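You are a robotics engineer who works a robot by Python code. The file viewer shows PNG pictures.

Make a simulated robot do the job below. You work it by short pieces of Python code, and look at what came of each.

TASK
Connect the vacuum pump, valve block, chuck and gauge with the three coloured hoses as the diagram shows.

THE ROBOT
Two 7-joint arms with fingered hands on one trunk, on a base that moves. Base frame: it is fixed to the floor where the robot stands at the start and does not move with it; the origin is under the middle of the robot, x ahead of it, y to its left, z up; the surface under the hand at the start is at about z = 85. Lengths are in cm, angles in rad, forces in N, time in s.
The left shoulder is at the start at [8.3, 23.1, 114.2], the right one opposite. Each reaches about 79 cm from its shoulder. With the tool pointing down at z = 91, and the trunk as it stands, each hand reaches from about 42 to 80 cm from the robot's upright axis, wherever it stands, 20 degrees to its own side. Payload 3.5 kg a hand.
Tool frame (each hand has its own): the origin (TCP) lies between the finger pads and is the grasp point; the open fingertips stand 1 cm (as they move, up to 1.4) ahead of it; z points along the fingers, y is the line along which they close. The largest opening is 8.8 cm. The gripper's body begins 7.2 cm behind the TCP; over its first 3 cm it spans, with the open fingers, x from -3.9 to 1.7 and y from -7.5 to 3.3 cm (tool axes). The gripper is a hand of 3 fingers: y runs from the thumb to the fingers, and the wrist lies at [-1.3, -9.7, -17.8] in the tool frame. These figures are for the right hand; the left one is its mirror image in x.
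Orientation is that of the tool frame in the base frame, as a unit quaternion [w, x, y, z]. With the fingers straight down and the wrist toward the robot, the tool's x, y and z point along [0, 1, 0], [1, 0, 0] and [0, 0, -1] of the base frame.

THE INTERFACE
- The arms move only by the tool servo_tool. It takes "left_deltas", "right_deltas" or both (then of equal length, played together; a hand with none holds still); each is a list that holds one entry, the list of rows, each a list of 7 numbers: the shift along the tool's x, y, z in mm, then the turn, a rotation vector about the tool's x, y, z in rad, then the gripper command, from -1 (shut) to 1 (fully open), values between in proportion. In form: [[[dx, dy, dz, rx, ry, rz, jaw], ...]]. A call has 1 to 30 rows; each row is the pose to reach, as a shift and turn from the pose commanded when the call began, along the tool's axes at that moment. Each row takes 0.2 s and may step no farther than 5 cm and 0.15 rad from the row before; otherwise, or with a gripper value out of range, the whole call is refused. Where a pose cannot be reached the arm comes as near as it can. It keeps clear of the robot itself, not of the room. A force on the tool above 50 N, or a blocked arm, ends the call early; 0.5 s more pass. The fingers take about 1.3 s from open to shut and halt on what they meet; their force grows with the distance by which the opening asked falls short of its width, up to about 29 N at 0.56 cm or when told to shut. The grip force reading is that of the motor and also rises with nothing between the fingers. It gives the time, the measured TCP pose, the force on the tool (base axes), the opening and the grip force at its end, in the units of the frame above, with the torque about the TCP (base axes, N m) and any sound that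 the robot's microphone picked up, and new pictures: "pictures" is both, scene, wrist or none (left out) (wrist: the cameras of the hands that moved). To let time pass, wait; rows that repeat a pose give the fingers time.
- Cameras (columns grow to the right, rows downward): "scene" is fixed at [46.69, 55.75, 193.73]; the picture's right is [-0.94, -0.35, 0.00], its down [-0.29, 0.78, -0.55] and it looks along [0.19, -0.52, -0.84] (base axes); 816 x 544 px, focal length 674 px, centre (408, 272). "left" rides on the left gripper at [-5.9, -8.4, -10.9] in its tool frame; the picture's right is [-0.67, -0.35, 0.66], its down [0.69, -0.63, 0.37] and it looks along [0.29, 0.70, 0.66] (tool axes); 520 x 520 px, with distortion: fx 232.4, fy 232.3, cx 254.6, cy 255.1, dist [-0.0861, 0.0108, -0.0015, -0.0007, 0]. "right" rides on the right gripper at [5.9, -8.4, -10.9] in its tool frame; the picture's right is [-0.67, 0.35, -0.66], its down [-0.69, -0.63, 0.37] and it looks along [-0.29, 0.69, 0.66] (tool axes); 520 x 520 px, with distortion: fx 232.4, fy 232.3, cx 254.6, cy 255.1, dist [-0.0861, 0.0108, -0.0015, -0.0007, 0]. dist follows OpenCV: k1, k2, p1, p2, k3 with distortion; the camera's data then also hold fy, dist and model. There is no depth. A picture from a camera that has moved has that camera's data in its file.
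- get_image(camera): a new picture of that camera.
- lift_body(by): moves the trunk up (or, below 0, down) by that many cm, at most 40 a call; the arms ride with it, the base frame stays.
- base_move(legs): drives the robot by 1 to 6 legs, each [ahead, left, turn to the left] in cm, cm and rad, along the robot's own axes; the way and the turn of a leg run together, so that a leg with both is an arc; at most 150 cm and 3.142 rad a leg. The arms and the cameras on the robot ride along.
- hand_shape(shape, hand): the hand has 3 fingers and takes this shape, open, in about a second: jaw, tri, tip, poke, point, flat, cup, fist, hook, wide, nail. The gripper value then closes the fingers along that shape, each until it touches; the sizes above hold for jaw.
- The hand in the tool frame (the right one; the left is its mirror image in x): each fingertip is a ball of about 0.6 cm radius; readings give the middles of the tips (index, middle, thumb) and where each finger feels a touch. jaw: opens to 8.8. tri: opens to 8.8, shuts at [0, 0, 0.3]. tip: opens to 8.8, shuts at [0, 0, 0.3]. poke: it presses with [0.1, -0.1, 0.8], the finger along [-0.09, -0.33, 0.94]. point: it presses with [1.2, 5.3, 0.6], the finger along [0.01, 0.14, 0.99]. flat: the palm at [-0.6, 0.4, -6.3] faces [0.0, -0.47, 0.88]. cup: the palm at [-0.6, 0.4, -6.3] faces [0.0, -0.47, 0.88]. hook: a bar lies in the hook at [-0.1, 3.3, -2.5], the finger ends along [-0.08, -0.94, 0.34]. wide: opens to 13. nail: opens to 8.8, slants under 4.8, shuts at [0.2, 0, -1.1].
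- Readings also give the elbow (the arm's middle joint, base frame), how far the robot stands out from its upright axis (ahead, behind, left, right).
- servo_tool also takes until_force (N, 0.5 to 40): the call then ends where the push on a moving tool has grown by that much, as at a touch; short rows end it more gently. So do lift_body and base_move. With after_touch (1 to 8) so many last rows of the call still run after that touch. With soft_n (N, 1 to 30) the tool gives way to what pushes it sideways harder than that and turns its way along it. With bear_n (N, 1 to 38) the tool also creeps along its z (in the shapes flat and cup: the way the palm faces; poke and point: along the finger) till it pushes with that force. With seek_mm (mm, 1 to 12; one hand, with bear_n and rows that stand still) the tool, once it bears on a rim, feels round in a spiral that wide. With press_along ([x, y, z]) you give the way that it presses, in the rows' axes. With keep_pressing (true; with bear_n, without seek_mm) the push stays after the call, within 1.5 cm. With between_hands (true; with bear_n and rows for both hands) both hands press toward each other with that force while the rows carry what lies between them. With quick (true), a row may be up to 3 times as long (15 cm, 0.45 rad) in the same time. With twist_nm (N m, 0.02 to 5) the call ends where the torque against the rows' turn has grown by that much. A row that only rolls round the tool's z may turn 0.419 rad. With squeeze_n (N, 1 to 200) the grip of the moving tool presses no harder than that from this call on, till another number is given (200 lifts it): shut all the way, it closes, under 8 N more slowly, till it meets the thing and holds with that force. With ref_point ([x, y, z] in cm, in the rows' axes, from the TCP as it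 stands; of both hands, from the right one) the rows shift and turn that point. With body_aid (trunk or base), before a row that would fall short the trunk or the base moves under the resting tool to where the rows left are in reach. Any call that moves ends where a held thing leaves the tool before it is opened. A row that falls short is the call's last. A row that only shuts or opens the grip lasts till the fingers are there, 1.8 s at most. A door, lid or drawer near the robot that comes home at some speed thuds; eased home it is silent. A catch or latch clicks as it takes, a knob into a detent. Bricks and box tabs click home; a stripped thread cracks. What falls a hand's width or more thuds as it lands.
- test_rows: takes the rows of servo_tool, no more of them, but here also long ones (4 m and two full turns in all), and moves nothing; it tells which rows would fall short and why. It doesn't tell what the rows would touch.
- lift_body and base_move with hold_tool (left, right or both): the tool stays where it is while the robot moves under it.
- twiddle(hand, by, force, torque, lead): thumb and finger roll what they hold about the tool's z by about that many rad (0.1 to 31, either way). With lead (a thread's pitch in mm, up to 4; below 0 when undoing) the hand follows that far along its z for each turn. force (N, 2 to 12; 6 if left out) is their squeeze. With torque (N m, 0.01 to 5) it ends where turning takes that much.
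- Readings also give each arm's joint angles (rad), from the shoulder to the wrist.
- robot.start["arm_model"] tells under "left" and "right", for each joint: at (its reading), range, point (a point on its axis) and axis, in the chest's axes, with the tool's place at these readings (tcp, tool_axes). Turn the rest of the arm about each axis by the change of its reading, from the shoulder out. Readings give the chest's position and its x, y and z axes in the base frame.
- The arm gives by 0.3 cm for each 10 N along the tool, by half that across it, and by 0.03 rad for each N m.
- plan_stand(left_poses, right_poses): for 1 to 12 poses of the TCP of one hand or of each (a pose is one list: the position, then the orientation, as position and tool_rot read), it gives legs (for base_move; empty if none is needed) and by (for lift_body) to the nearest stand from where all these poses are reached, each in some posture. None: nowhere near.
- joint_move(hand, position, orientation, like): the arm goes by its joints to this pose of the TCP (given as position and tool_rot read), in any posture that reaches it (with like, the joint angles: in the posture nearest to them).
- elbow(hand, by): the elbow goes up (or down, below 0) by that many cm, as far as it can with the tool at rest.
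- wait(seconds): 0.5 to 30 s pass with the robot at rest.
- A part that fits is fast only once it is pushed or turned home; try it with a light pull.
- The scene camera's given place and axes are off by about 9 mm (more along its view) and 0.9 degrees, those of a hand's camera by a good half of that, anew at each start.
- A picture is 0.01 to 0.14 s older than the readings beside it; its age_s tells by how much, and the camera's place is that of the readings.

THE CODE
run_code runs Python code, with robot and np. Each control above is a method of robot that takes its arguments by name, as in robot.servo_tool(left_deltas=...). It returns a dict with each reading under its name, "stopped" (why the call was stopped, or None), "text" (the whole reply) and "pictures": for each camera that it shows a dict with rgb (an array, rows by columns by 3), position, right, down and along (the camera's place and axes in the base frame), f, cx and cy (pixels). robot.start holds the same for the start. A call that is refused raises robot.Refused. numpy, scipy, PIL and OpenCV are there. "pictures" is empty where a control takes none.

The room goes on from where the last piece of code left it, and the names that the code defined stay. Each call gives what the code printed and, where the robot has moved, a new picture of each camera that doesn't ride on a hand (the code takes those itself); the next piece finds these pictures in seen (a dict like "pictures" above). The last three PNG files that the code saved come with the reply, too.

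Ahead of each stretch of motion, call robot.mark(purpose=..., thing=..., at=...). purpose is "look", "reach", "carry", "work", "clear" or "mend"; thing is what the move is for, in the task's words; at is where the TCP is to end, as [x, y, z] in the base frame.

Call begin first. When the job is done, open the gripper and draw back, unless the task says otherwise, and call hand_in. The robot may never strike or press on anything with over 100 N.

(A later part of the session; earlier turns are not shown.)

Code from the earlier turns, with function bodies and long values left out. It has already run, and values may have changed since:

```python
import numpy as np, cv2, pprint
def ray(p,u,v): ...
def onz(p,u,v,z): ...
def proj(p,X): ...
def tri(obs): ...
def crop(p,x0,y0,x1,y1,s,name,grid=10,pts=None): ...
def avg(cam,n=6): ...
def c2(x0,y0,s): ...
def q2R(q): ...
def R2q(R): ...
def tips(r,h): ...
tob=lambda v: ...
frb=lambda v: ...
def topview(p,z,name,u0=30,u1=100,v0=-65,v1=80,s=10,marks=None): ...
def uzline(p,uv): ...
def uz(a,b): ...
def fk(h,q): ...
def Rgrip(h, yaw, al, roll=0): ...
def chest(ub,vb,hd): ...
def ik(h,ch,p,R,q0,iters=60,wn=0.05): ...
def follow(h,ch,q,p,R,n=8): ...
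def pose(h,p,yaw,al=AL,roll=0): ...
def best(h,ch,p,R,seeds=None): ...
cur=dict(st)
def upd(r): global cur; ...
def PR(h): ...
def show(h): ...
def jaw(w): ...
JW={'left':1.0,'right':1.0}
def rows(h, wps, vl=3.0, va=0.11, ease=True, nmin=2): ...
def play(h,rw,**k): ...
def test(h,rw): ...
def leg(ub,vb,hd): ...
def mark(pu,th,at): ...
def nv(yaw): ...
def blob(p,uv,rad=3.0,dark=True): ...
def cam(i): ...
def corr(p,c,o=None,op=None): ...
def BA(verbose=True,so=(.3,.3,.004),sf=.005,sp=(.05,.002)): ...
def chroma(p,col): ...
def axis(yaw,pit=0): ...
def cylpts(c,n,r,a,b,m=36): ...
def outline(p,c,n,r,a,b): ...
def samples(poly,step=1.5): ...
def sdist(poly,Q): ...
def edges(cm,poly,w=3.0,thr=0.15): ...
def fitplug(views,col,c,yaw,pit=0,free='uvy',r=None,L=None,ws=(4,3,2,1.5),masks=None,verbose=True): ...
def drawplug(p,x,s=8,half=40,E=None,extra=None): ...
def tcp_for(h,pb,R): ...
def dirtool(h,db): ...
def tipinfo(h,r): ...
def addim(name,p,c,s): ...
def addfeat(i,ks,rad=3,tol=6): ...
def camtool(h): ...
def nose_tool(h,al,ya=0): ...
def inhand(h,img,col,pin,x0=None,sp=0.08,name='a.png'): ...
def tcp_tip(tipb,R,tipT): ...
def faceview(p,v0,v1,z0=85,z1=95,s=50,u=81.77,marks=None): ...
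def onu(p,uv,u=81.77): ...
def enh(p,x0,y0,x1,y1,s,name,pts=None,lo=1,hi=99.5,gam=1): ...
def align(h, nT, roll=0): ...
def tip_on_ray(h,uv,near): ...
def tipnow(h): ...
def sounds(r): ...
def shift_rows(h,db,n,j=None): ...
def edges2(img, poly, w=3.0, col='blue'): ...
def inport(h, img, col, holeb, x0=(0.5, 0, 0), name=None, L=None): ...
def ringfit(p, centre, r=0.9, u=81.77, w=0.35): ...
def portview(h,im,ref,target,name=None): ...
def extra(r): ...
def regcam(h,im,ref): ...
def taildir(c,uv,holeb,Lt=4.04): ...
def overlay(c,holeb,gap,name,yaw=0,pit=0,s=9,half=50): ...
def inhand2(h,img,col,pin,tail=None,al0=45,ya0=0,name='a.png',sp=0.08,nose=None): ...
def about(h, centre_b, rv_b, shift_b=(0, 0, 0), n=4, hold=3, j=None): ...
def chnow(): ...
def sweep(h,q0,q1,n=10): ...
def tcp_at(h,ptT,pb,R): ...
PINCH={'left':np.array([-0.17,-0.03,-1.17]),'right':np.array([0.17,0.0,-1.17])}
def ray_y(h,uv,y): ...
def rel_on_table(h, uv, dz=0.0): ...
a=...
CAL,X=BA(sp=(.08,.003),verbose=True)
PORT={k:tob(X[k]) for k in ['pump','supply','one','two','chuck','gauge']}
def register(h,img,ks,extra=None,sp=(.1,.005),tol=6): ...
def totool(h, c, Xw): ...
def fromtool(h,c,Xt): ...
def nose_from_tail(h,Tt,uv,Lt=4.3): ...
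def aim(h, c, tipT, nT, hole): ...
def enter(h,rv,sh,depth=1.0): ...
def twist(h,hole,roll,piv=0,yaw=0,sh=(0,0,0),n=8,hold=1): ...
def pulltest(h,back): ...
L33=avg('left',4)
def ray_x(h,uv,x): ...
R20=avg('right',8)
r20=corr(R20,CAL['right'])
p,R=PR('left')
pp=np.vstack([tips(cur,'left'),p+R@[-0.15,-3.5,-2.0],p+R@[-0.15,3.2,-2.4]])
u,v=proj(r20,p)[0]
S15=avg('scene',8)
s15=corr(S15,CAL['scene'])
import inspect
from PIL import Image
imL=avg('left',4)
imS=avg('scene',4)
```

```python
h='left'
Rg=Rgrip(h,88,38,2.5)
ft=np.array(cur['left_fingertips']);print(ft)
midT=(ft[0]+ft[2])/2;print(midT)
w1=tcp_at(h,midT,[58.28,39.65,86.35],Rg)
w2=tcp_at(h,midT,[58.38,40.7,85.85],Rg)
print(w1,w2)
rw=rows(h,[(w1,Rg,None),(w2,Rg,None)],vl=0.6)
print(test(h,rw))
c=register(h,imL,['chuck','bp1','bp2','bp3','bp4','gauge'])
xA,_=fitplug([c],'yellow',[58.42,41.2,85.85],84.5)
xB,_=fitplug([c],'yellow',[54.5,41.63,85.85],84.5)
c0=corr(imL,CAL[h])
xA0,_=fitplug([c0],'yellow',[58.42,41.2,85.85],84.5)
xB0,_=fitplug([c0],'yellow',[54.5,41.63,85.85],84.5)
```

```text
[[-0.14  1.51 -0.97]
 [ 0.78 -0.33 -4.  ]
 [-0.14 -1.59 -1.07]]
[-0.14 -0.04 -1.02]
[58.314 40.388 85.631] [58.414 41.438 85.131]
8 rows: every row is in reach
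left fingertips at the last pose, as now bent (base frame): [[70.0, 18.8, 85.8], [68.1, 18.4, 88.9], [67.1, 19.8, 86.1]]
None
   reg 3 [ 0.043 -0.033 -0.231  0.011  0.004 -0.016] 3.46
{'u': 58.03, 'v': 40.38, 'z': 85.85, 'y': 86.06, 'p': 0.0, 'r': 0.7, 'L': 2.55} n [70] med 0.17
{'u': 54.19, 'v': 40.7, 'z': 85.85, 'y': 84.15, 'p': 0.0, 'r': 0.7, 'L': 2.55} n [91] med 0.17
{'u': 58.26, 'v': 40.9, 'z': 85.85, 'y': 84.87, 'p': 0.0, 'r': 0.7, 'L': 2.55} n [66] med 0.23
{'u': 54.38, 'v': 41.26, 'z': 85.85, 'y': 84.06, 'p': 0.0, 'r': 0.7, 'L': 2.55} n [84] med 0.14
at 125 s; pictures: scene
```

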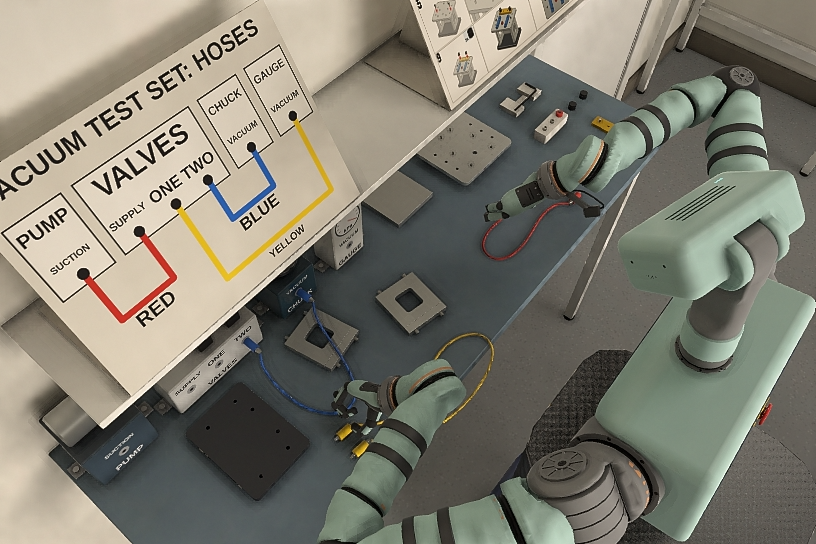

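```python
w1=tcp_at(h,midT,[58.2,39.5,86.35],Rg)
mark('reach','yellow hose',w2)
r=play(h,rows(h,[(w1,Rg,None)],vl=0.6),until_force=3);tipinfo(h,r)
imL=avg('left',4); imS=avg('scene',4)
c0=corr(imL,CAL[h])
xA0,E=fitplug([c0],'yellow',[58.3,41.0,85.8],84.5)
a=drawplug(c0,xA0,s=8,half=60,E=E[0],extra=proj(c0,tips(cur,h)))
Image.fromarray(a).save('L.png')
cs=corr(imS,CAL['scene']) if 'scene' in CAL else imS
print(CAL.keys())
u,v=proj(cs,frb([57,41,86]))[0]
crop(cs,int(u-40),int(v-40),int(u+40),int(v+40),11,'S.png',pts=proj(cs,np.vstack([tips(cur,h),frb([xA0['u'],xA0['v'],85.8])])));
```

```text
left t 127.2 stop None | tcp [58.345 40.332 85.74 ] F [ 0.447 -0.374  0.2  ] open 1.88 grip 0.1
   q [1.002, 1.1, -1.119, 2.349, 1.405, -2.529, 2.028] elbow [ 41.9  58.1 103.5] stand [15.3 12.4] -0.2 chest z 111.73
   tips [[-0.14, 1.51, -0.97], [0.78, -0.33, -4.0], [-0.14, -1.59, -1.07]] touch None 
   bench [[59.86, 39.57, 86.35], [56.76, 39.61, 86.56]]
{'u': 58.43, 'v': 40.76, 'z': 85.8, 'y': 79.0, 'p': 0.0, 'r': 0.7, 'L': 2.55} n [41] med 0.17
dict_keys(['scene', 'left', 'right'])
at 127 s; pictures: scene, L.png, S.png
```

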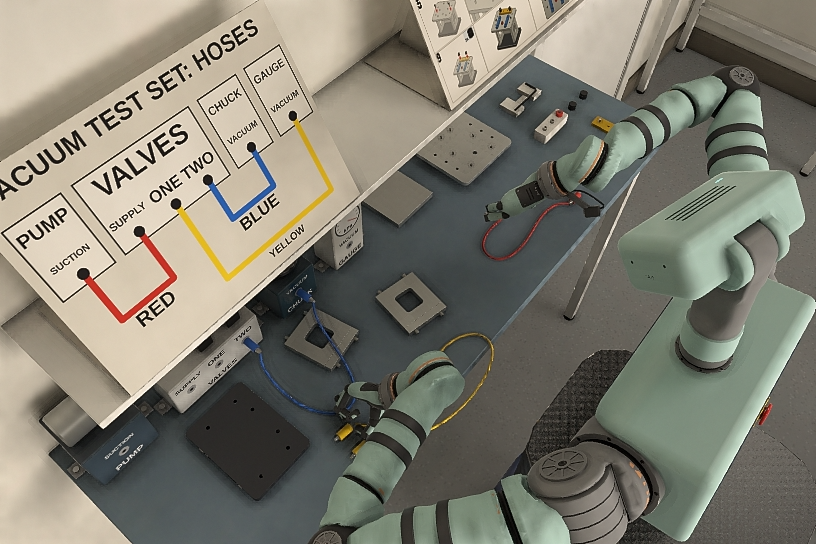

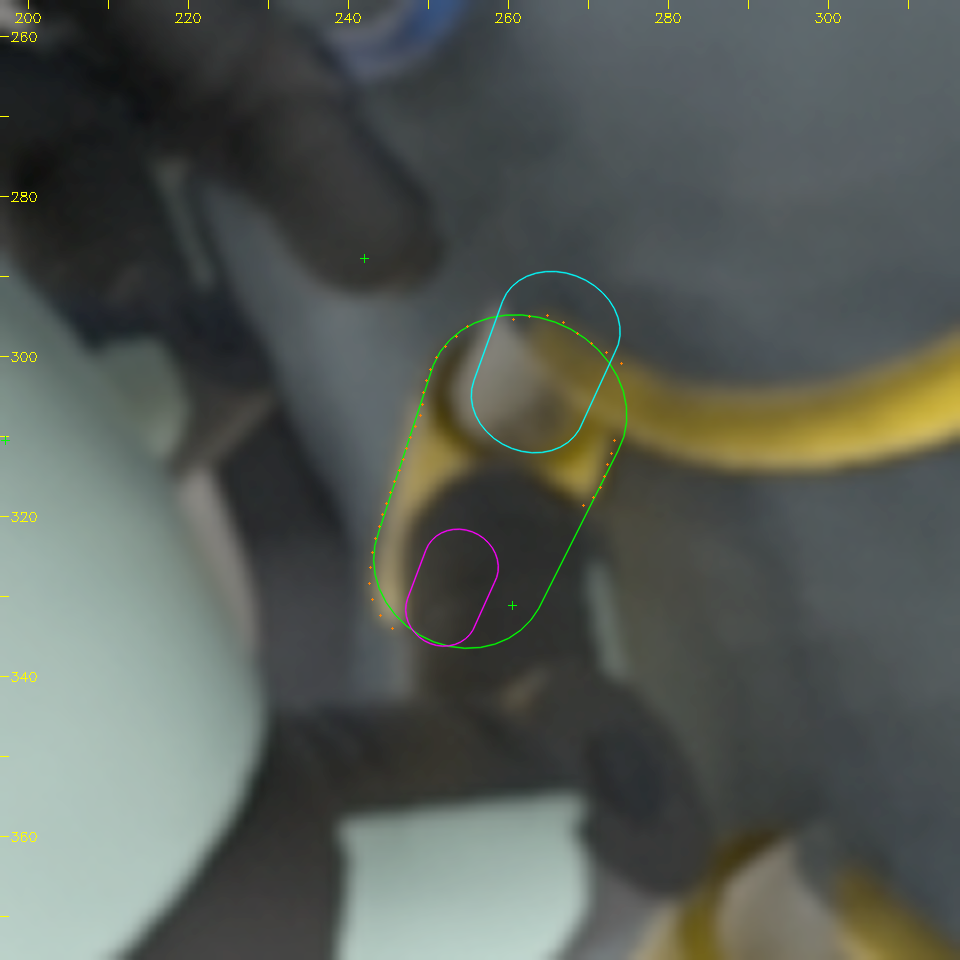

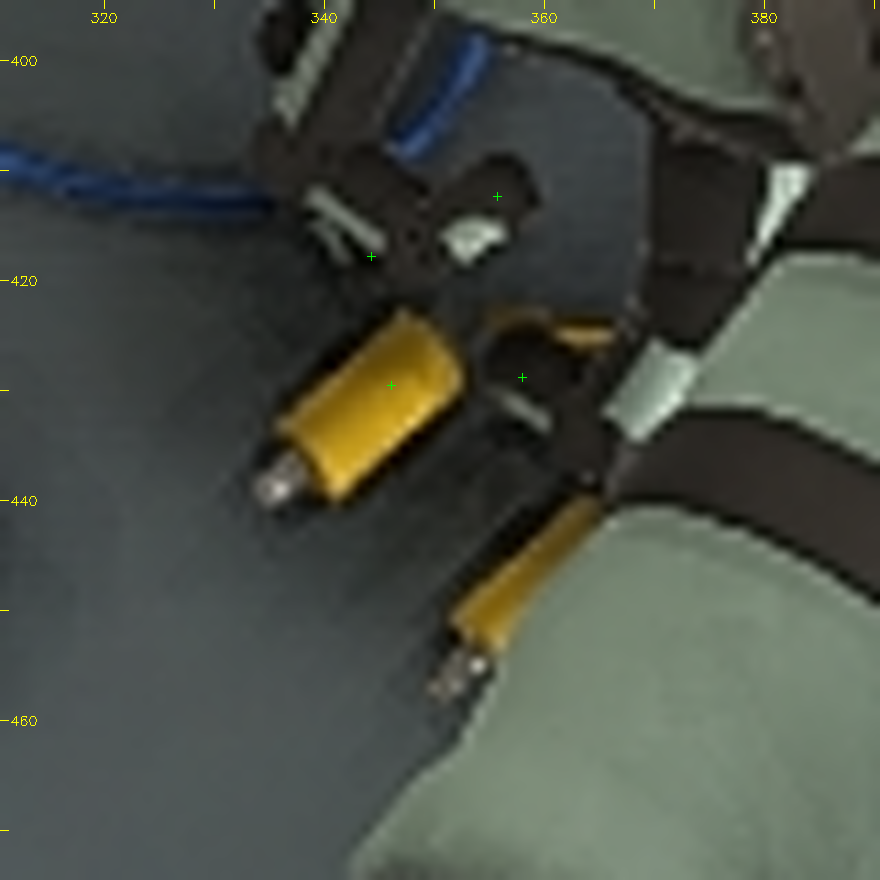

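```python
w2=tcp_at(h,midT,[58.36,40.55,86.05],Rg); w3=tcp_at(h,midT,[58.37,40.68,85.55],Rg)
r=play(h,rows(h,[(w2,Rg,None),(w3,Rg,None)],vl=0.22,ease=False),until_force=3);tipinfo(h,r)
def look2(h,cb,half=40,pts=None):
    global imH,imS,cH,cS
    imH=avg(h,4); imS=avg('scene',4);cH=corr(imH,CAL[h]);cS=corr(imS,CAL['scene'])
    P=tips(cur,h) if pts is None else np.vstack([tips(cur,h),frb(pts)])
    out=[]
    for c,hf,s in [(cH,60,7),(cS,42,10)]:
        u,v=proj(c,frb(cb))[0];x0=int(np.clip(u-hf,0,c['rgb'].shape[1]-2*hf));y0=int(np.clip(v-hf,0,c['rgb'].shape[0]-2*hf))
        im=crop(c,x0,y0,x0+2*hf,y0+2*hf,s,None,pts=proj(c,P));out.append(np.clip(255*(im/255.)**0.7,0,255).astype(np.uint8))
    Image.fromarray(np.hstack(out)).save('V.png')
look2(h,[57.5,41,86])
```

```text
left t 129.6 stop stopped in row 8 (left hand): the force on the tool changed by as much as was asked; the commanded pose now lies on the row's line, as far along as the tool got | tcp [58.315 41.274 84.96 ] F [0.432 0.891 2.1  ] open 1.89 grip 0.0
   q [0.963, 1.134, -1.108, 2.347, 1.302, -2.426, 1.932] elbow [ 40.9  59.3 103.4] stand [15.3 12.4] -0.2 chest z 111.73
   tips [[-0.17, 1.48, -1.11], [0.78, -0.33, -4.0], [-0.14, -1.59, -1.07]] touch [[-0.52, 1.26, -0.4], None, None] 
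   bench [[59.79, 40.39, 85.67], [56.73, 40.57, 85.78]]
at 130 s; pictures: scene, V.png
```

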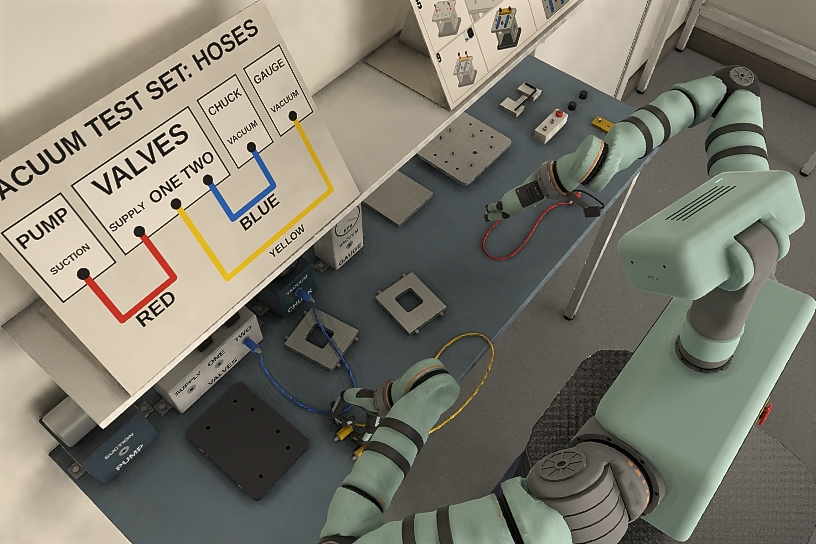

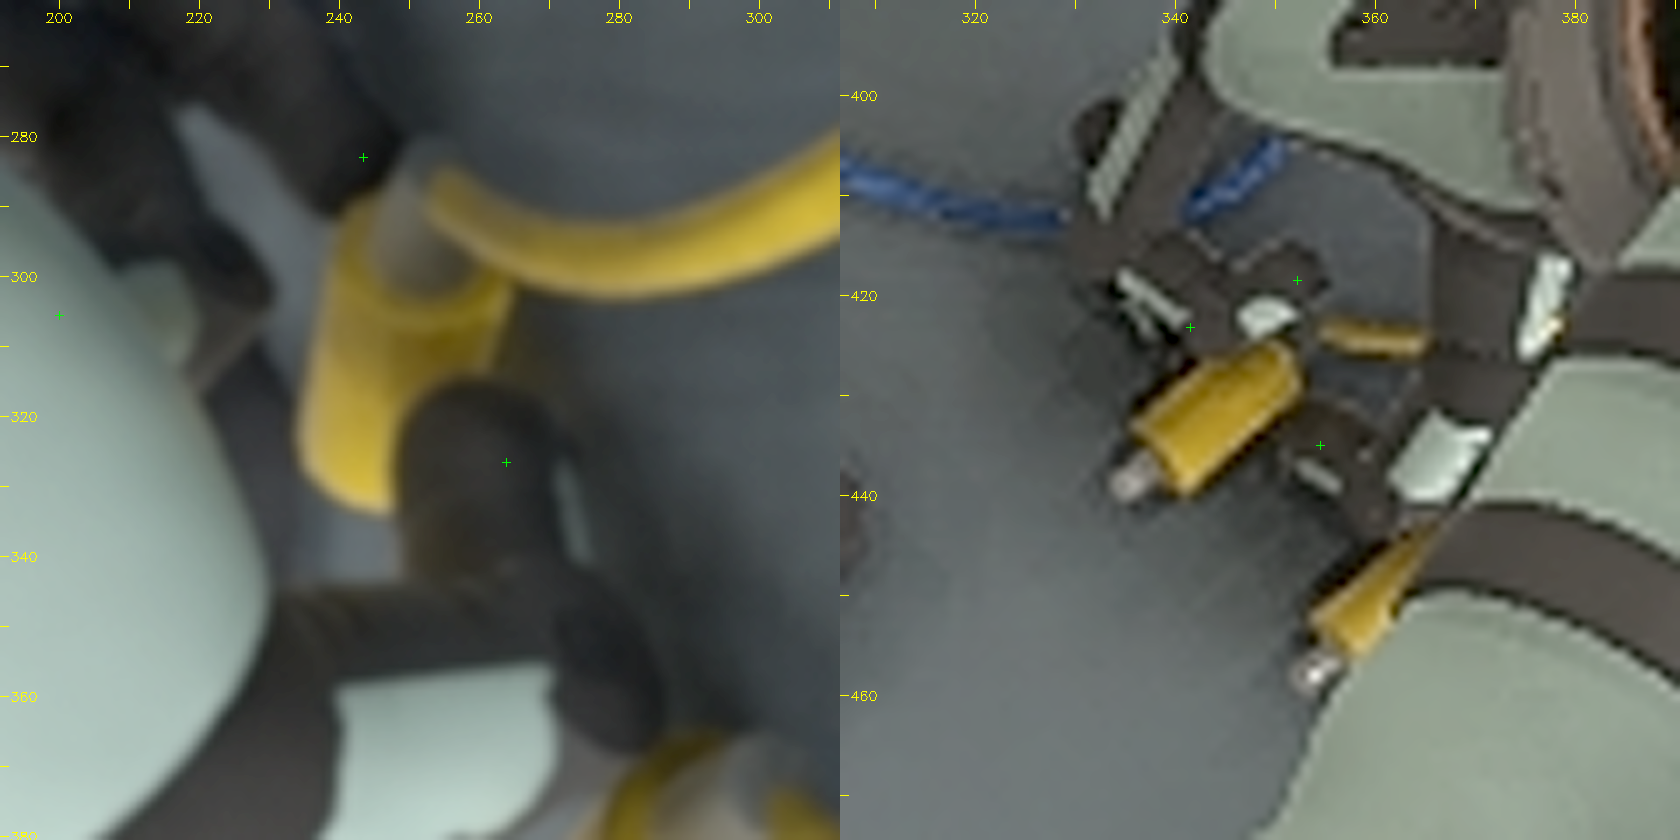

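```python
d=np.array(dirtool(h,[0.05,0.25,0.03]))*10
print(d, np.linalg.norm(d))
d=d/np.linalg.norm(d)*2.5
rw=[[*map(float,d),0,0,0,JW[h]],[*map(float,d),0,0,0,-1],[*map(float,d),0,0,0,-1]]
r=play(h,rw,squeeze_n=7);tipinfo(h,r)
look2(h,[57.5,41,86])
```

```text
[2.176 0.385 1.306] 2.567099530598687
left t 131.1 stop None | tcp [58.45  41.649 85.   ] F [0.058 0.443 0.4  ] open 0.98 grip 7.0
   q [0.962, 1.141, -1.105, 2.347, 1.293, -2.412, 1.92] elbow [ 41.   59.6 103.5] stand [15.3 12.4] -0.2 chest z 111.73
   tips [[-0.36, 0.95, -0.94], [0.74, -0.33, -4.55], [-0.19, -1.28, -1.11]] touch [[-0.15, 0.56, -0.94], None, [-0.21, -0.69, -1.08]] 
   bench [[59.38, 40.75, 85.48], [57.17, 40.87, 85.81]]
at 131 s; pictures: scene, V.png
```

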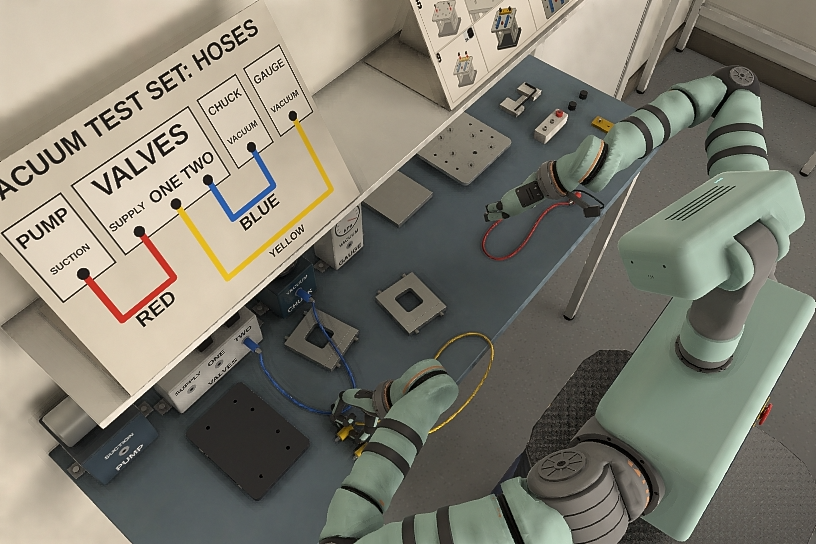

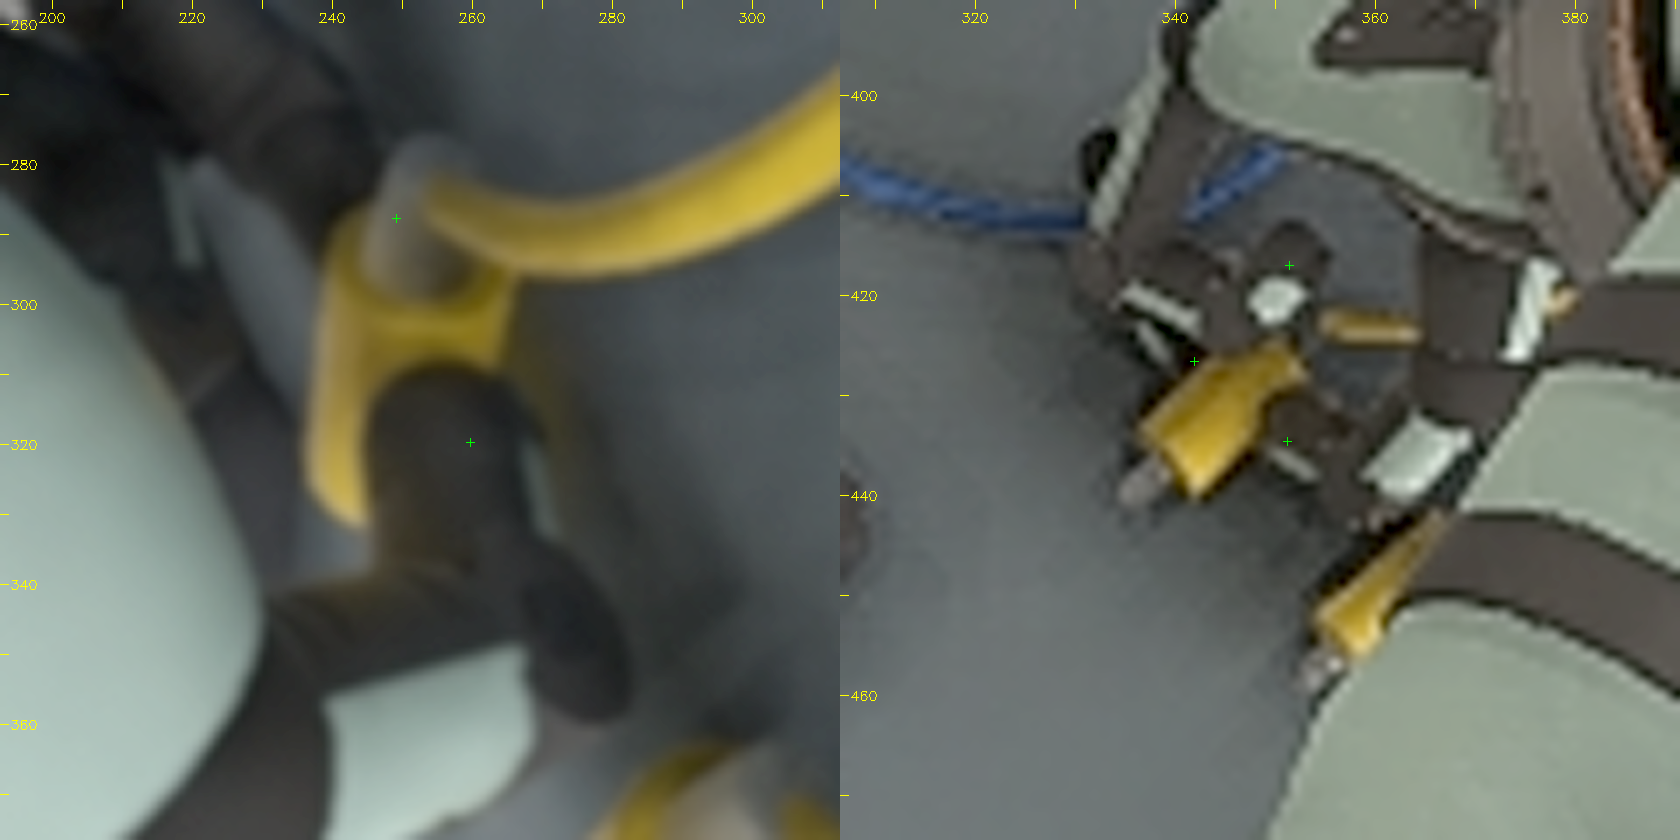

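```python
p,R=PR(h);pb=tob(p)
mark('carry','yellow hose',[80,14.04,88.7])
r=play(h,rows(h,[(pb+[0,0,2.0],None,None)],vl=0.7,ease=False));tipinfo(h,r)
wp=[([59.5,41.2,90.5],Rgrip(h,85,38),None),([64,38.5,96],Rgrip(h,72,38),None),([70.5,31,99.5],Rgrip(h,48,38),None)]
rw=rows(h,wp,vl=2.0,va=0.08)
print(test(h,rw))
if cur[h+'_opening']>0.7:
    r=play(h,rw,squeeze_n=24);tipinfo(h,r)
imH=avg(h,3);imS=avg('scene',3)
Image.fromarray(cv2.resize(imH['rgb'],None,fx=2,fy=2,interpolation=cv2.INTER_CUBIC)).save('L.png')
topview(corr(imS,CAL['scene']),85.6,'T.png',38,86,-5,62,14);
```

```text
left t 132.2 stop None | tcp [58.236 41.532 87.08 ] F [ 0.167 -0.789  0.5  ] open 0.94 grip 6.3
   q [1.0, 1.164, -1.079, 2.379, 1.391, -2.463, 1.951] elbow [ 41.1  59.7 104.9] stand [15.3 12.4] -0.2 chest z 111.73
   tips [[-0.2, 1.0, -1.02], [0.7, -0.18, -4.97], [-0.19, -1.28, -1.11]] touch [[-0.06, 0.59, -0.88], None, [-0.22, -0.89, -1.01]] 
   bench [[59.23, 40.7, 87.72], [56.95, 40.75, 87.89]]
13 rows: every row is in reach
left fingertips at the last pose, as now bent (base frame): [[76.9, 5.0, 100.1], [74.8, 5.2, 103.8], [75.7, 7.0, 100.3]]
None
left t 135.3 stop None | tcp [70.749 31.007 99.45 ] F [-0.167  0.789 -0.2  ] open 0.73 grip 24.1
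   q [1.222, 1.042, -0.796, 2.128, 1.253, -1.792, 0.822] elbow [ 45.9  56.2 107.2] stand [15.3 12.4] -0.2 chest z 111.73
   tips [[-0.23, 0.92, -0.98], [0.79, -0.19, -4.94], [-0.2, -1.17, -1.21]] touch [[0.0, 0.59, -0.7], None, [0.01, -0.77, -0.69]] 
   bench [[70.92, 29.81, 100.08], [69.28, 31.11, 100.28]]
at 135 s; pictures: scene, L.png, T.png
```

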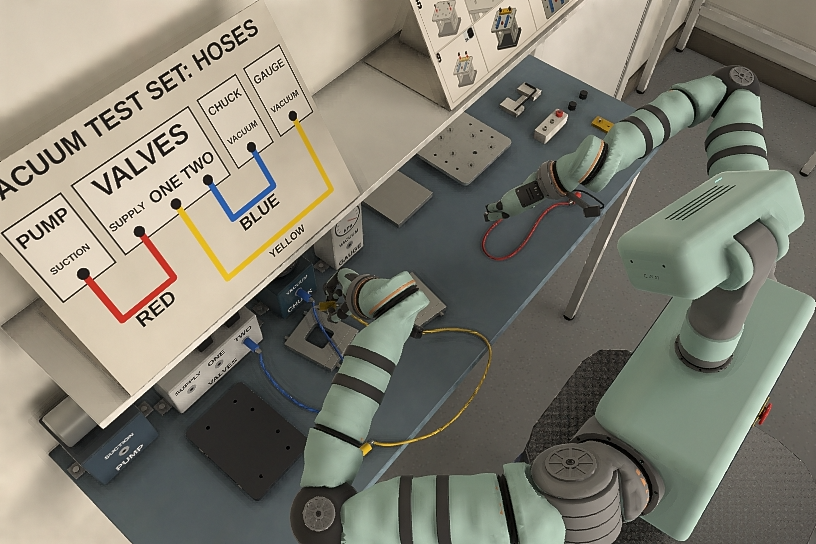

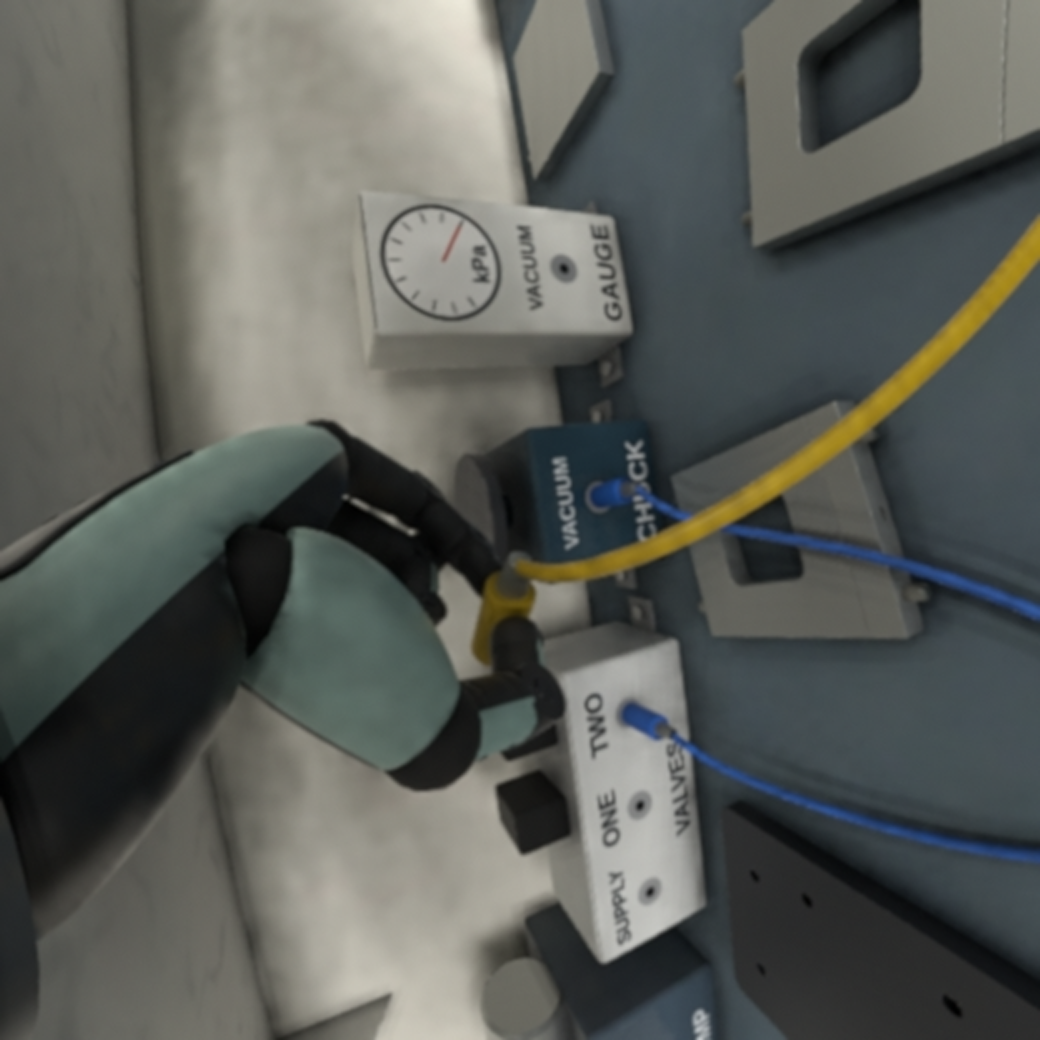

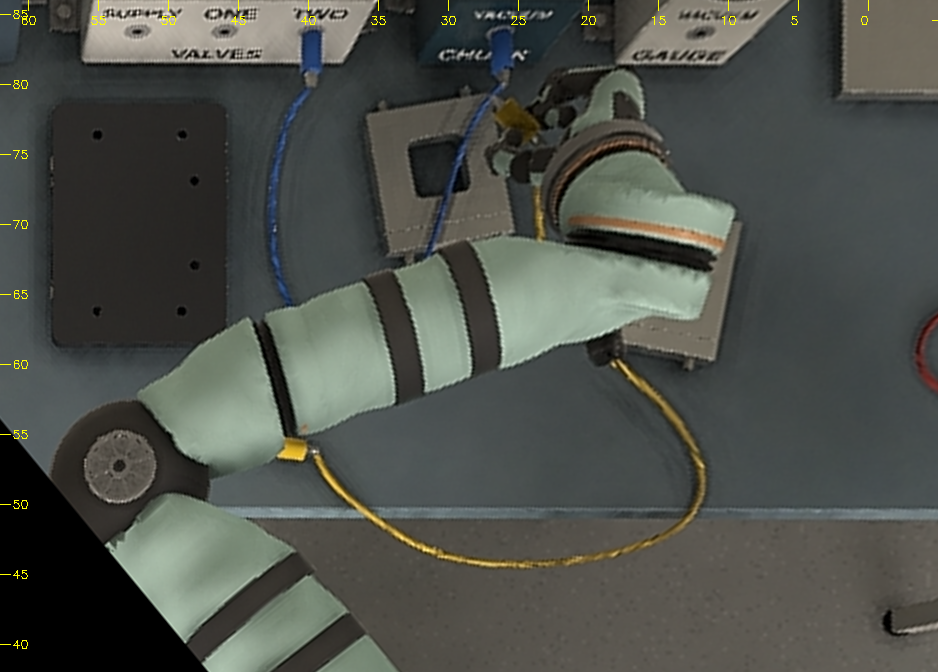

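```python
imH=avg(h,8);imS=avg('scene',8);cS=corr(imS,CAL['scene']);q=camtool(h);q['rgb']=imH['rgb']
ft=np.array(cur[h+'_fingertips'])
a=crop(q,215,260,305,350,10,None,pts=proj(q,ft));a=np.clip(255*(a/255.)**0.6,0,255).astype(np.uint8)
u,v=proj(cS,tips(cur,h)[0])[0]
b=crop(cS,int(u-25),int(v-15),int(u+20),int(v+30),20,None,pts=proj(cS,tips(cur,h)));b=np.clip(255*(b/255.)**0.6,0,255).astype(np.uint8)
Image.fromarray(np.hstack([a,b])).save('V.png')
imR=avg('right',6);cR=corr(imR,CAL['right'])
print(proj(cR,tips(cur,h)))
Image.fromarray(cv2.resize(imR['rgb'],None,fx=2,fy=2,interpolation=cv2.INTER_CUBIC)).save('R.png')
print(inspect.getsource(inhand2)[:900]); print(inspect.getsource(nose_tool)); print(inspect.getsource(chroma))
```

```text
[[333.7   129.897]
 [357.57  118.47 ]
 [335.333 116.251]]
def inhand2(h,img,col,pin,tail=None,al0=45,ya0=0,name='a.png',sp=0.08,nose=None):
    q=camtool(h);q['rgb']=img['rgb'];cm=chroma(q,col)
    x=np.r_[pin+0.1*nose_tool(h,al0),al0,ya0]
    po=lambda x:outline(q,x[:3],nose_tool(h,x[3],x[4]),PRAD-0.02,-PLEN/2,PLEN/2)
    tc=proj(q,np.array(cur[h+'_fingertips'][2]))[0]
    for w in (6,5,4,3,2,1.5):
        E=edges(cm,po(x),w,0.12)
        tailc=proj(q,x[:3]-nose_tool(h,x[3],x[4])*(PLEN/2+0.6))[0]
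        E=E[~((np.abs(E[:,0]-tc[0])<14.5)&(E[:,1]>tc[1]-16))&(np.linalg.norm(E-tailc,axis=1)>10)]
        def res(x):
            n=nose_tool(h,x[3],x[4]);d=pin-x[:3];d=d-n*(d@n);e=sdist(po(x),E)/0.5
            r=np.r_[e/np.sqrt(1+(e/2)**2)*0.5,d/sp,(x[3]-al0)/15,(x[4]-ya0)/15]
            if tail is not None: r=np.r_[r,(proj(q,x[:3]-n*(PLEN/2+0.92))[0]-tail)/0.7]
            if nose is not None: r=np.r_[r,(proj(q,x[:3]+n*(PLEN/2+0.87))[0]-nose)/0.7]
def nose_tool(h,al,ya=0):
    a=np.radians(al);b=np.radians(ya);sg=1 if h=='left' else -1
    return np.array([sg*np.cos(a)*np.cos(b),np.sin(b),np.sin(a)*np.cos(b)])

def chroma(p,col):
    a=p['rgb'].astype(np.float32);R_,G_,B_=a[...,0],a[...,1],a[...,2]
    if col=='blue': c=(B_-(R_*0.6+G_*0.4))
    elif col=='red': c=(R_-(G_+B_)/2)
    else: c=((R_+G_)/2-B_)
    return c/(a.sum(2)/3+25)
at 135 s; pictures: V.png, R.png
```

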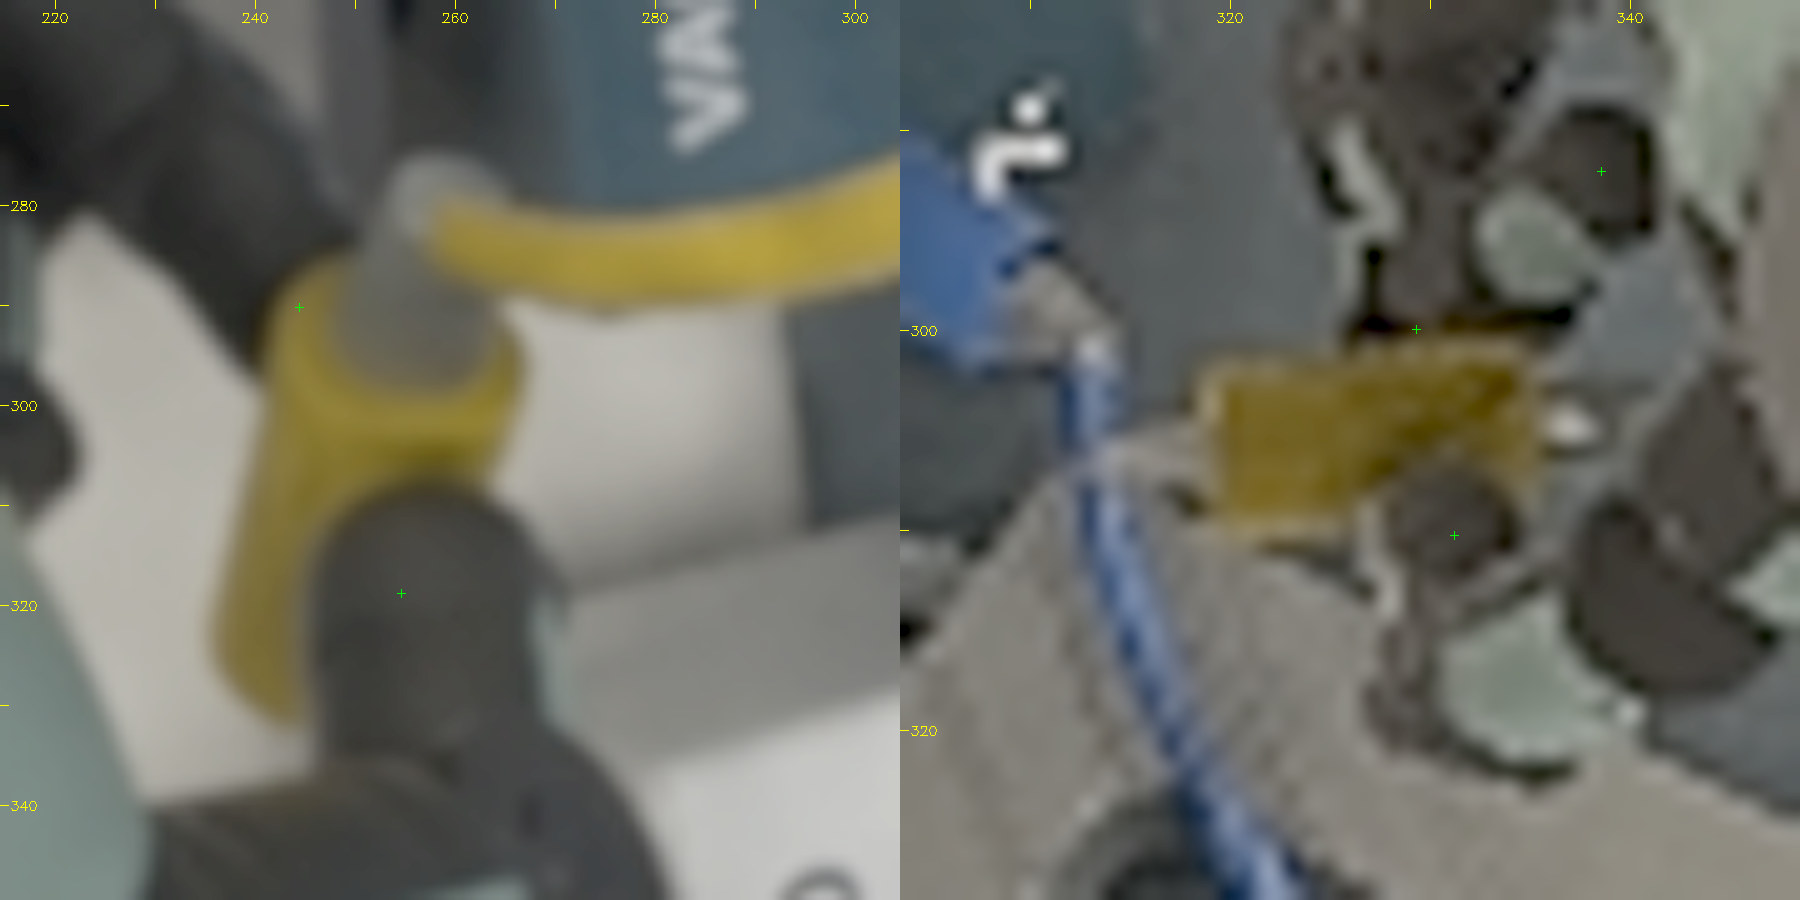

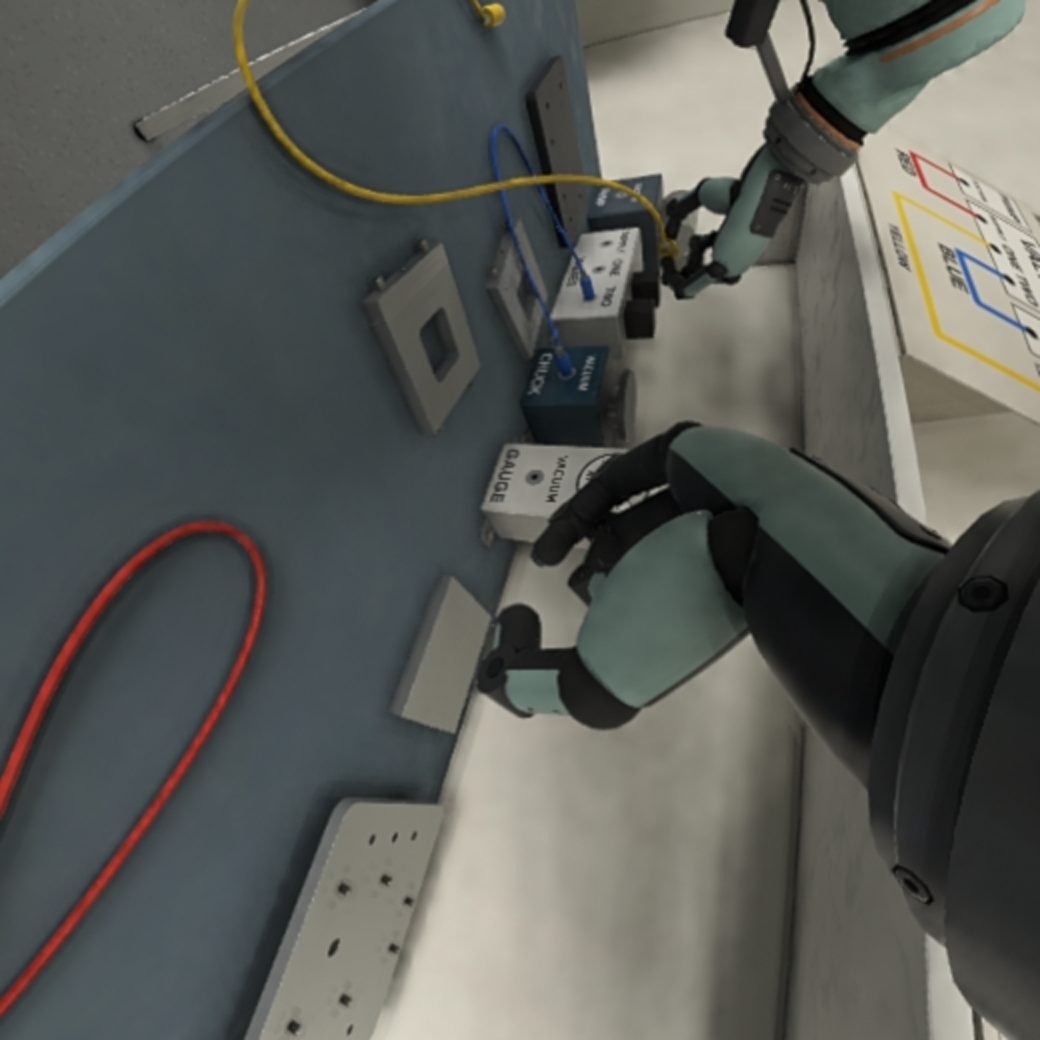

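```python
pin=np.array([-0.22,-0.12,-1.1])
x,tipT,nT=inhand2(h,imH,'yellow',pin,tail=np.array([258.5,280.5]),al0=36,ya0=0,name='a.png')
p,R=PR(h)
print('scene proj nose, tail',proj(cS,np.array([p+R@tipT,p+R@(tipT-4.3*nT)])))
print('right proj nose, tail',proj(cR,np.array([p+R@tipT,p+R@(tipT-4.3*nT)])))
Ra=align(h,nT);print('tilt of hand',np.degrees(np.arccos(-Ra[2,2])))
print(PORT['gauge'])
```

```text
centre [ 0.062 -0.191 -0.705] tilt 35.4 yaw -1.7 pinch behind centre 0.46 nose tip [ 1.811 -0.254  0.536] n 37 med 0.39
scene proj nose, tail [[314.189 307.952]
 [340.877 304.538]]
right proj nose, tail [[335.671 125.445]
 [332.046 121.035]]
tilt of hand 35.35948766656653
[81.56  14.041 89.564]
at 135 s; pictures: a.png
```

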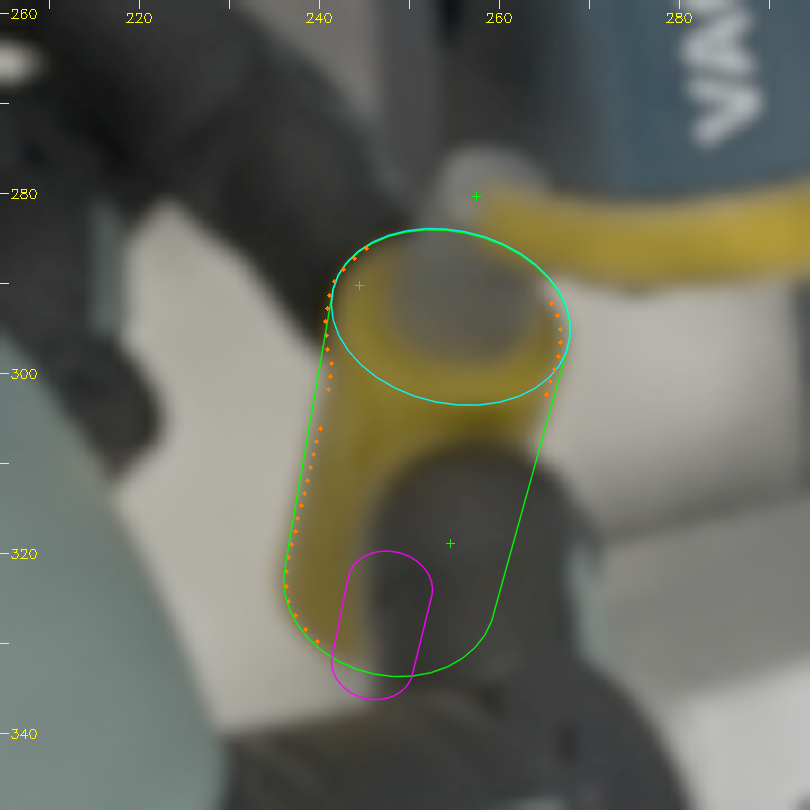

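```python
Ra=align(h,nT,-8)
hole=np.array(PORT['gauge'])
pf=tcp_tip(hole+[-4.5,0,0.1],Ra,tipT);print(pf)
wp=[([72.5,21.5,99.5],Rgrip(h,22,37,-2),None),([73.3,14.6,95.5],Rgrip(h,4,36,-6),None),(pf,Ra,None)]
rw=rows(h,wp,vl=2.0,va=0.08);print(test(h,rw))
r=play(h,rw);tipinfo(h,r);print(tipnow(h))
imH=avg(h,8);imS=avg('scene',4);imR=avg('right',8);cS=corr(imS,CAL['scene']);cR=corr(imR,CAL['right']);cH=corr(imH,CAL[h])
Image.fromarray(np.hstack([cv2.resize(i['rgb'],None,fx=1.7,fy=1.7,interpolation=cv2.INTER_CUBIC) for i in (imH,imR)])).save('L.png')
topview(cS,85.6,'T.png',38,86,-5,62,14);
```

```text
[75.267 13.757 89.086]
16 rows: every row is in reach
left fingertips at the last pose, as now bent (base frame): [[74.7, -12.0, 89.9], [73.8, -9.9, 93.4], [75.3, -10.0, 89.8]]
None
left t 139.0 stop None | tcp [75.259 13.827 89.02 ] F [ 0.036 -0.411 -0.9  ] open 0.71 grip 24.4
   q [1.1, 0.674, -0.826, 1.625, 1.374, -0.901, -0.555] elbow [48.  48.1 99.3] stand [15.3 12.4] -0.2 chest z 111.76
   tips [[-0.25, 0.88, -1.0], [0.79, -0.19, -4.94], [-0.17, -1.06, -1.2]] touch [[-0.23, 0.62, -0.88], None, [-0.19, -0.67, -1.09]] 
   bench [[74.45, 13.07, 89.8], [74.46, 15.02, 89.74]]
[77.051 14.11  89.601]
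at 139 s; pictures: scene, L.png, T.png
```

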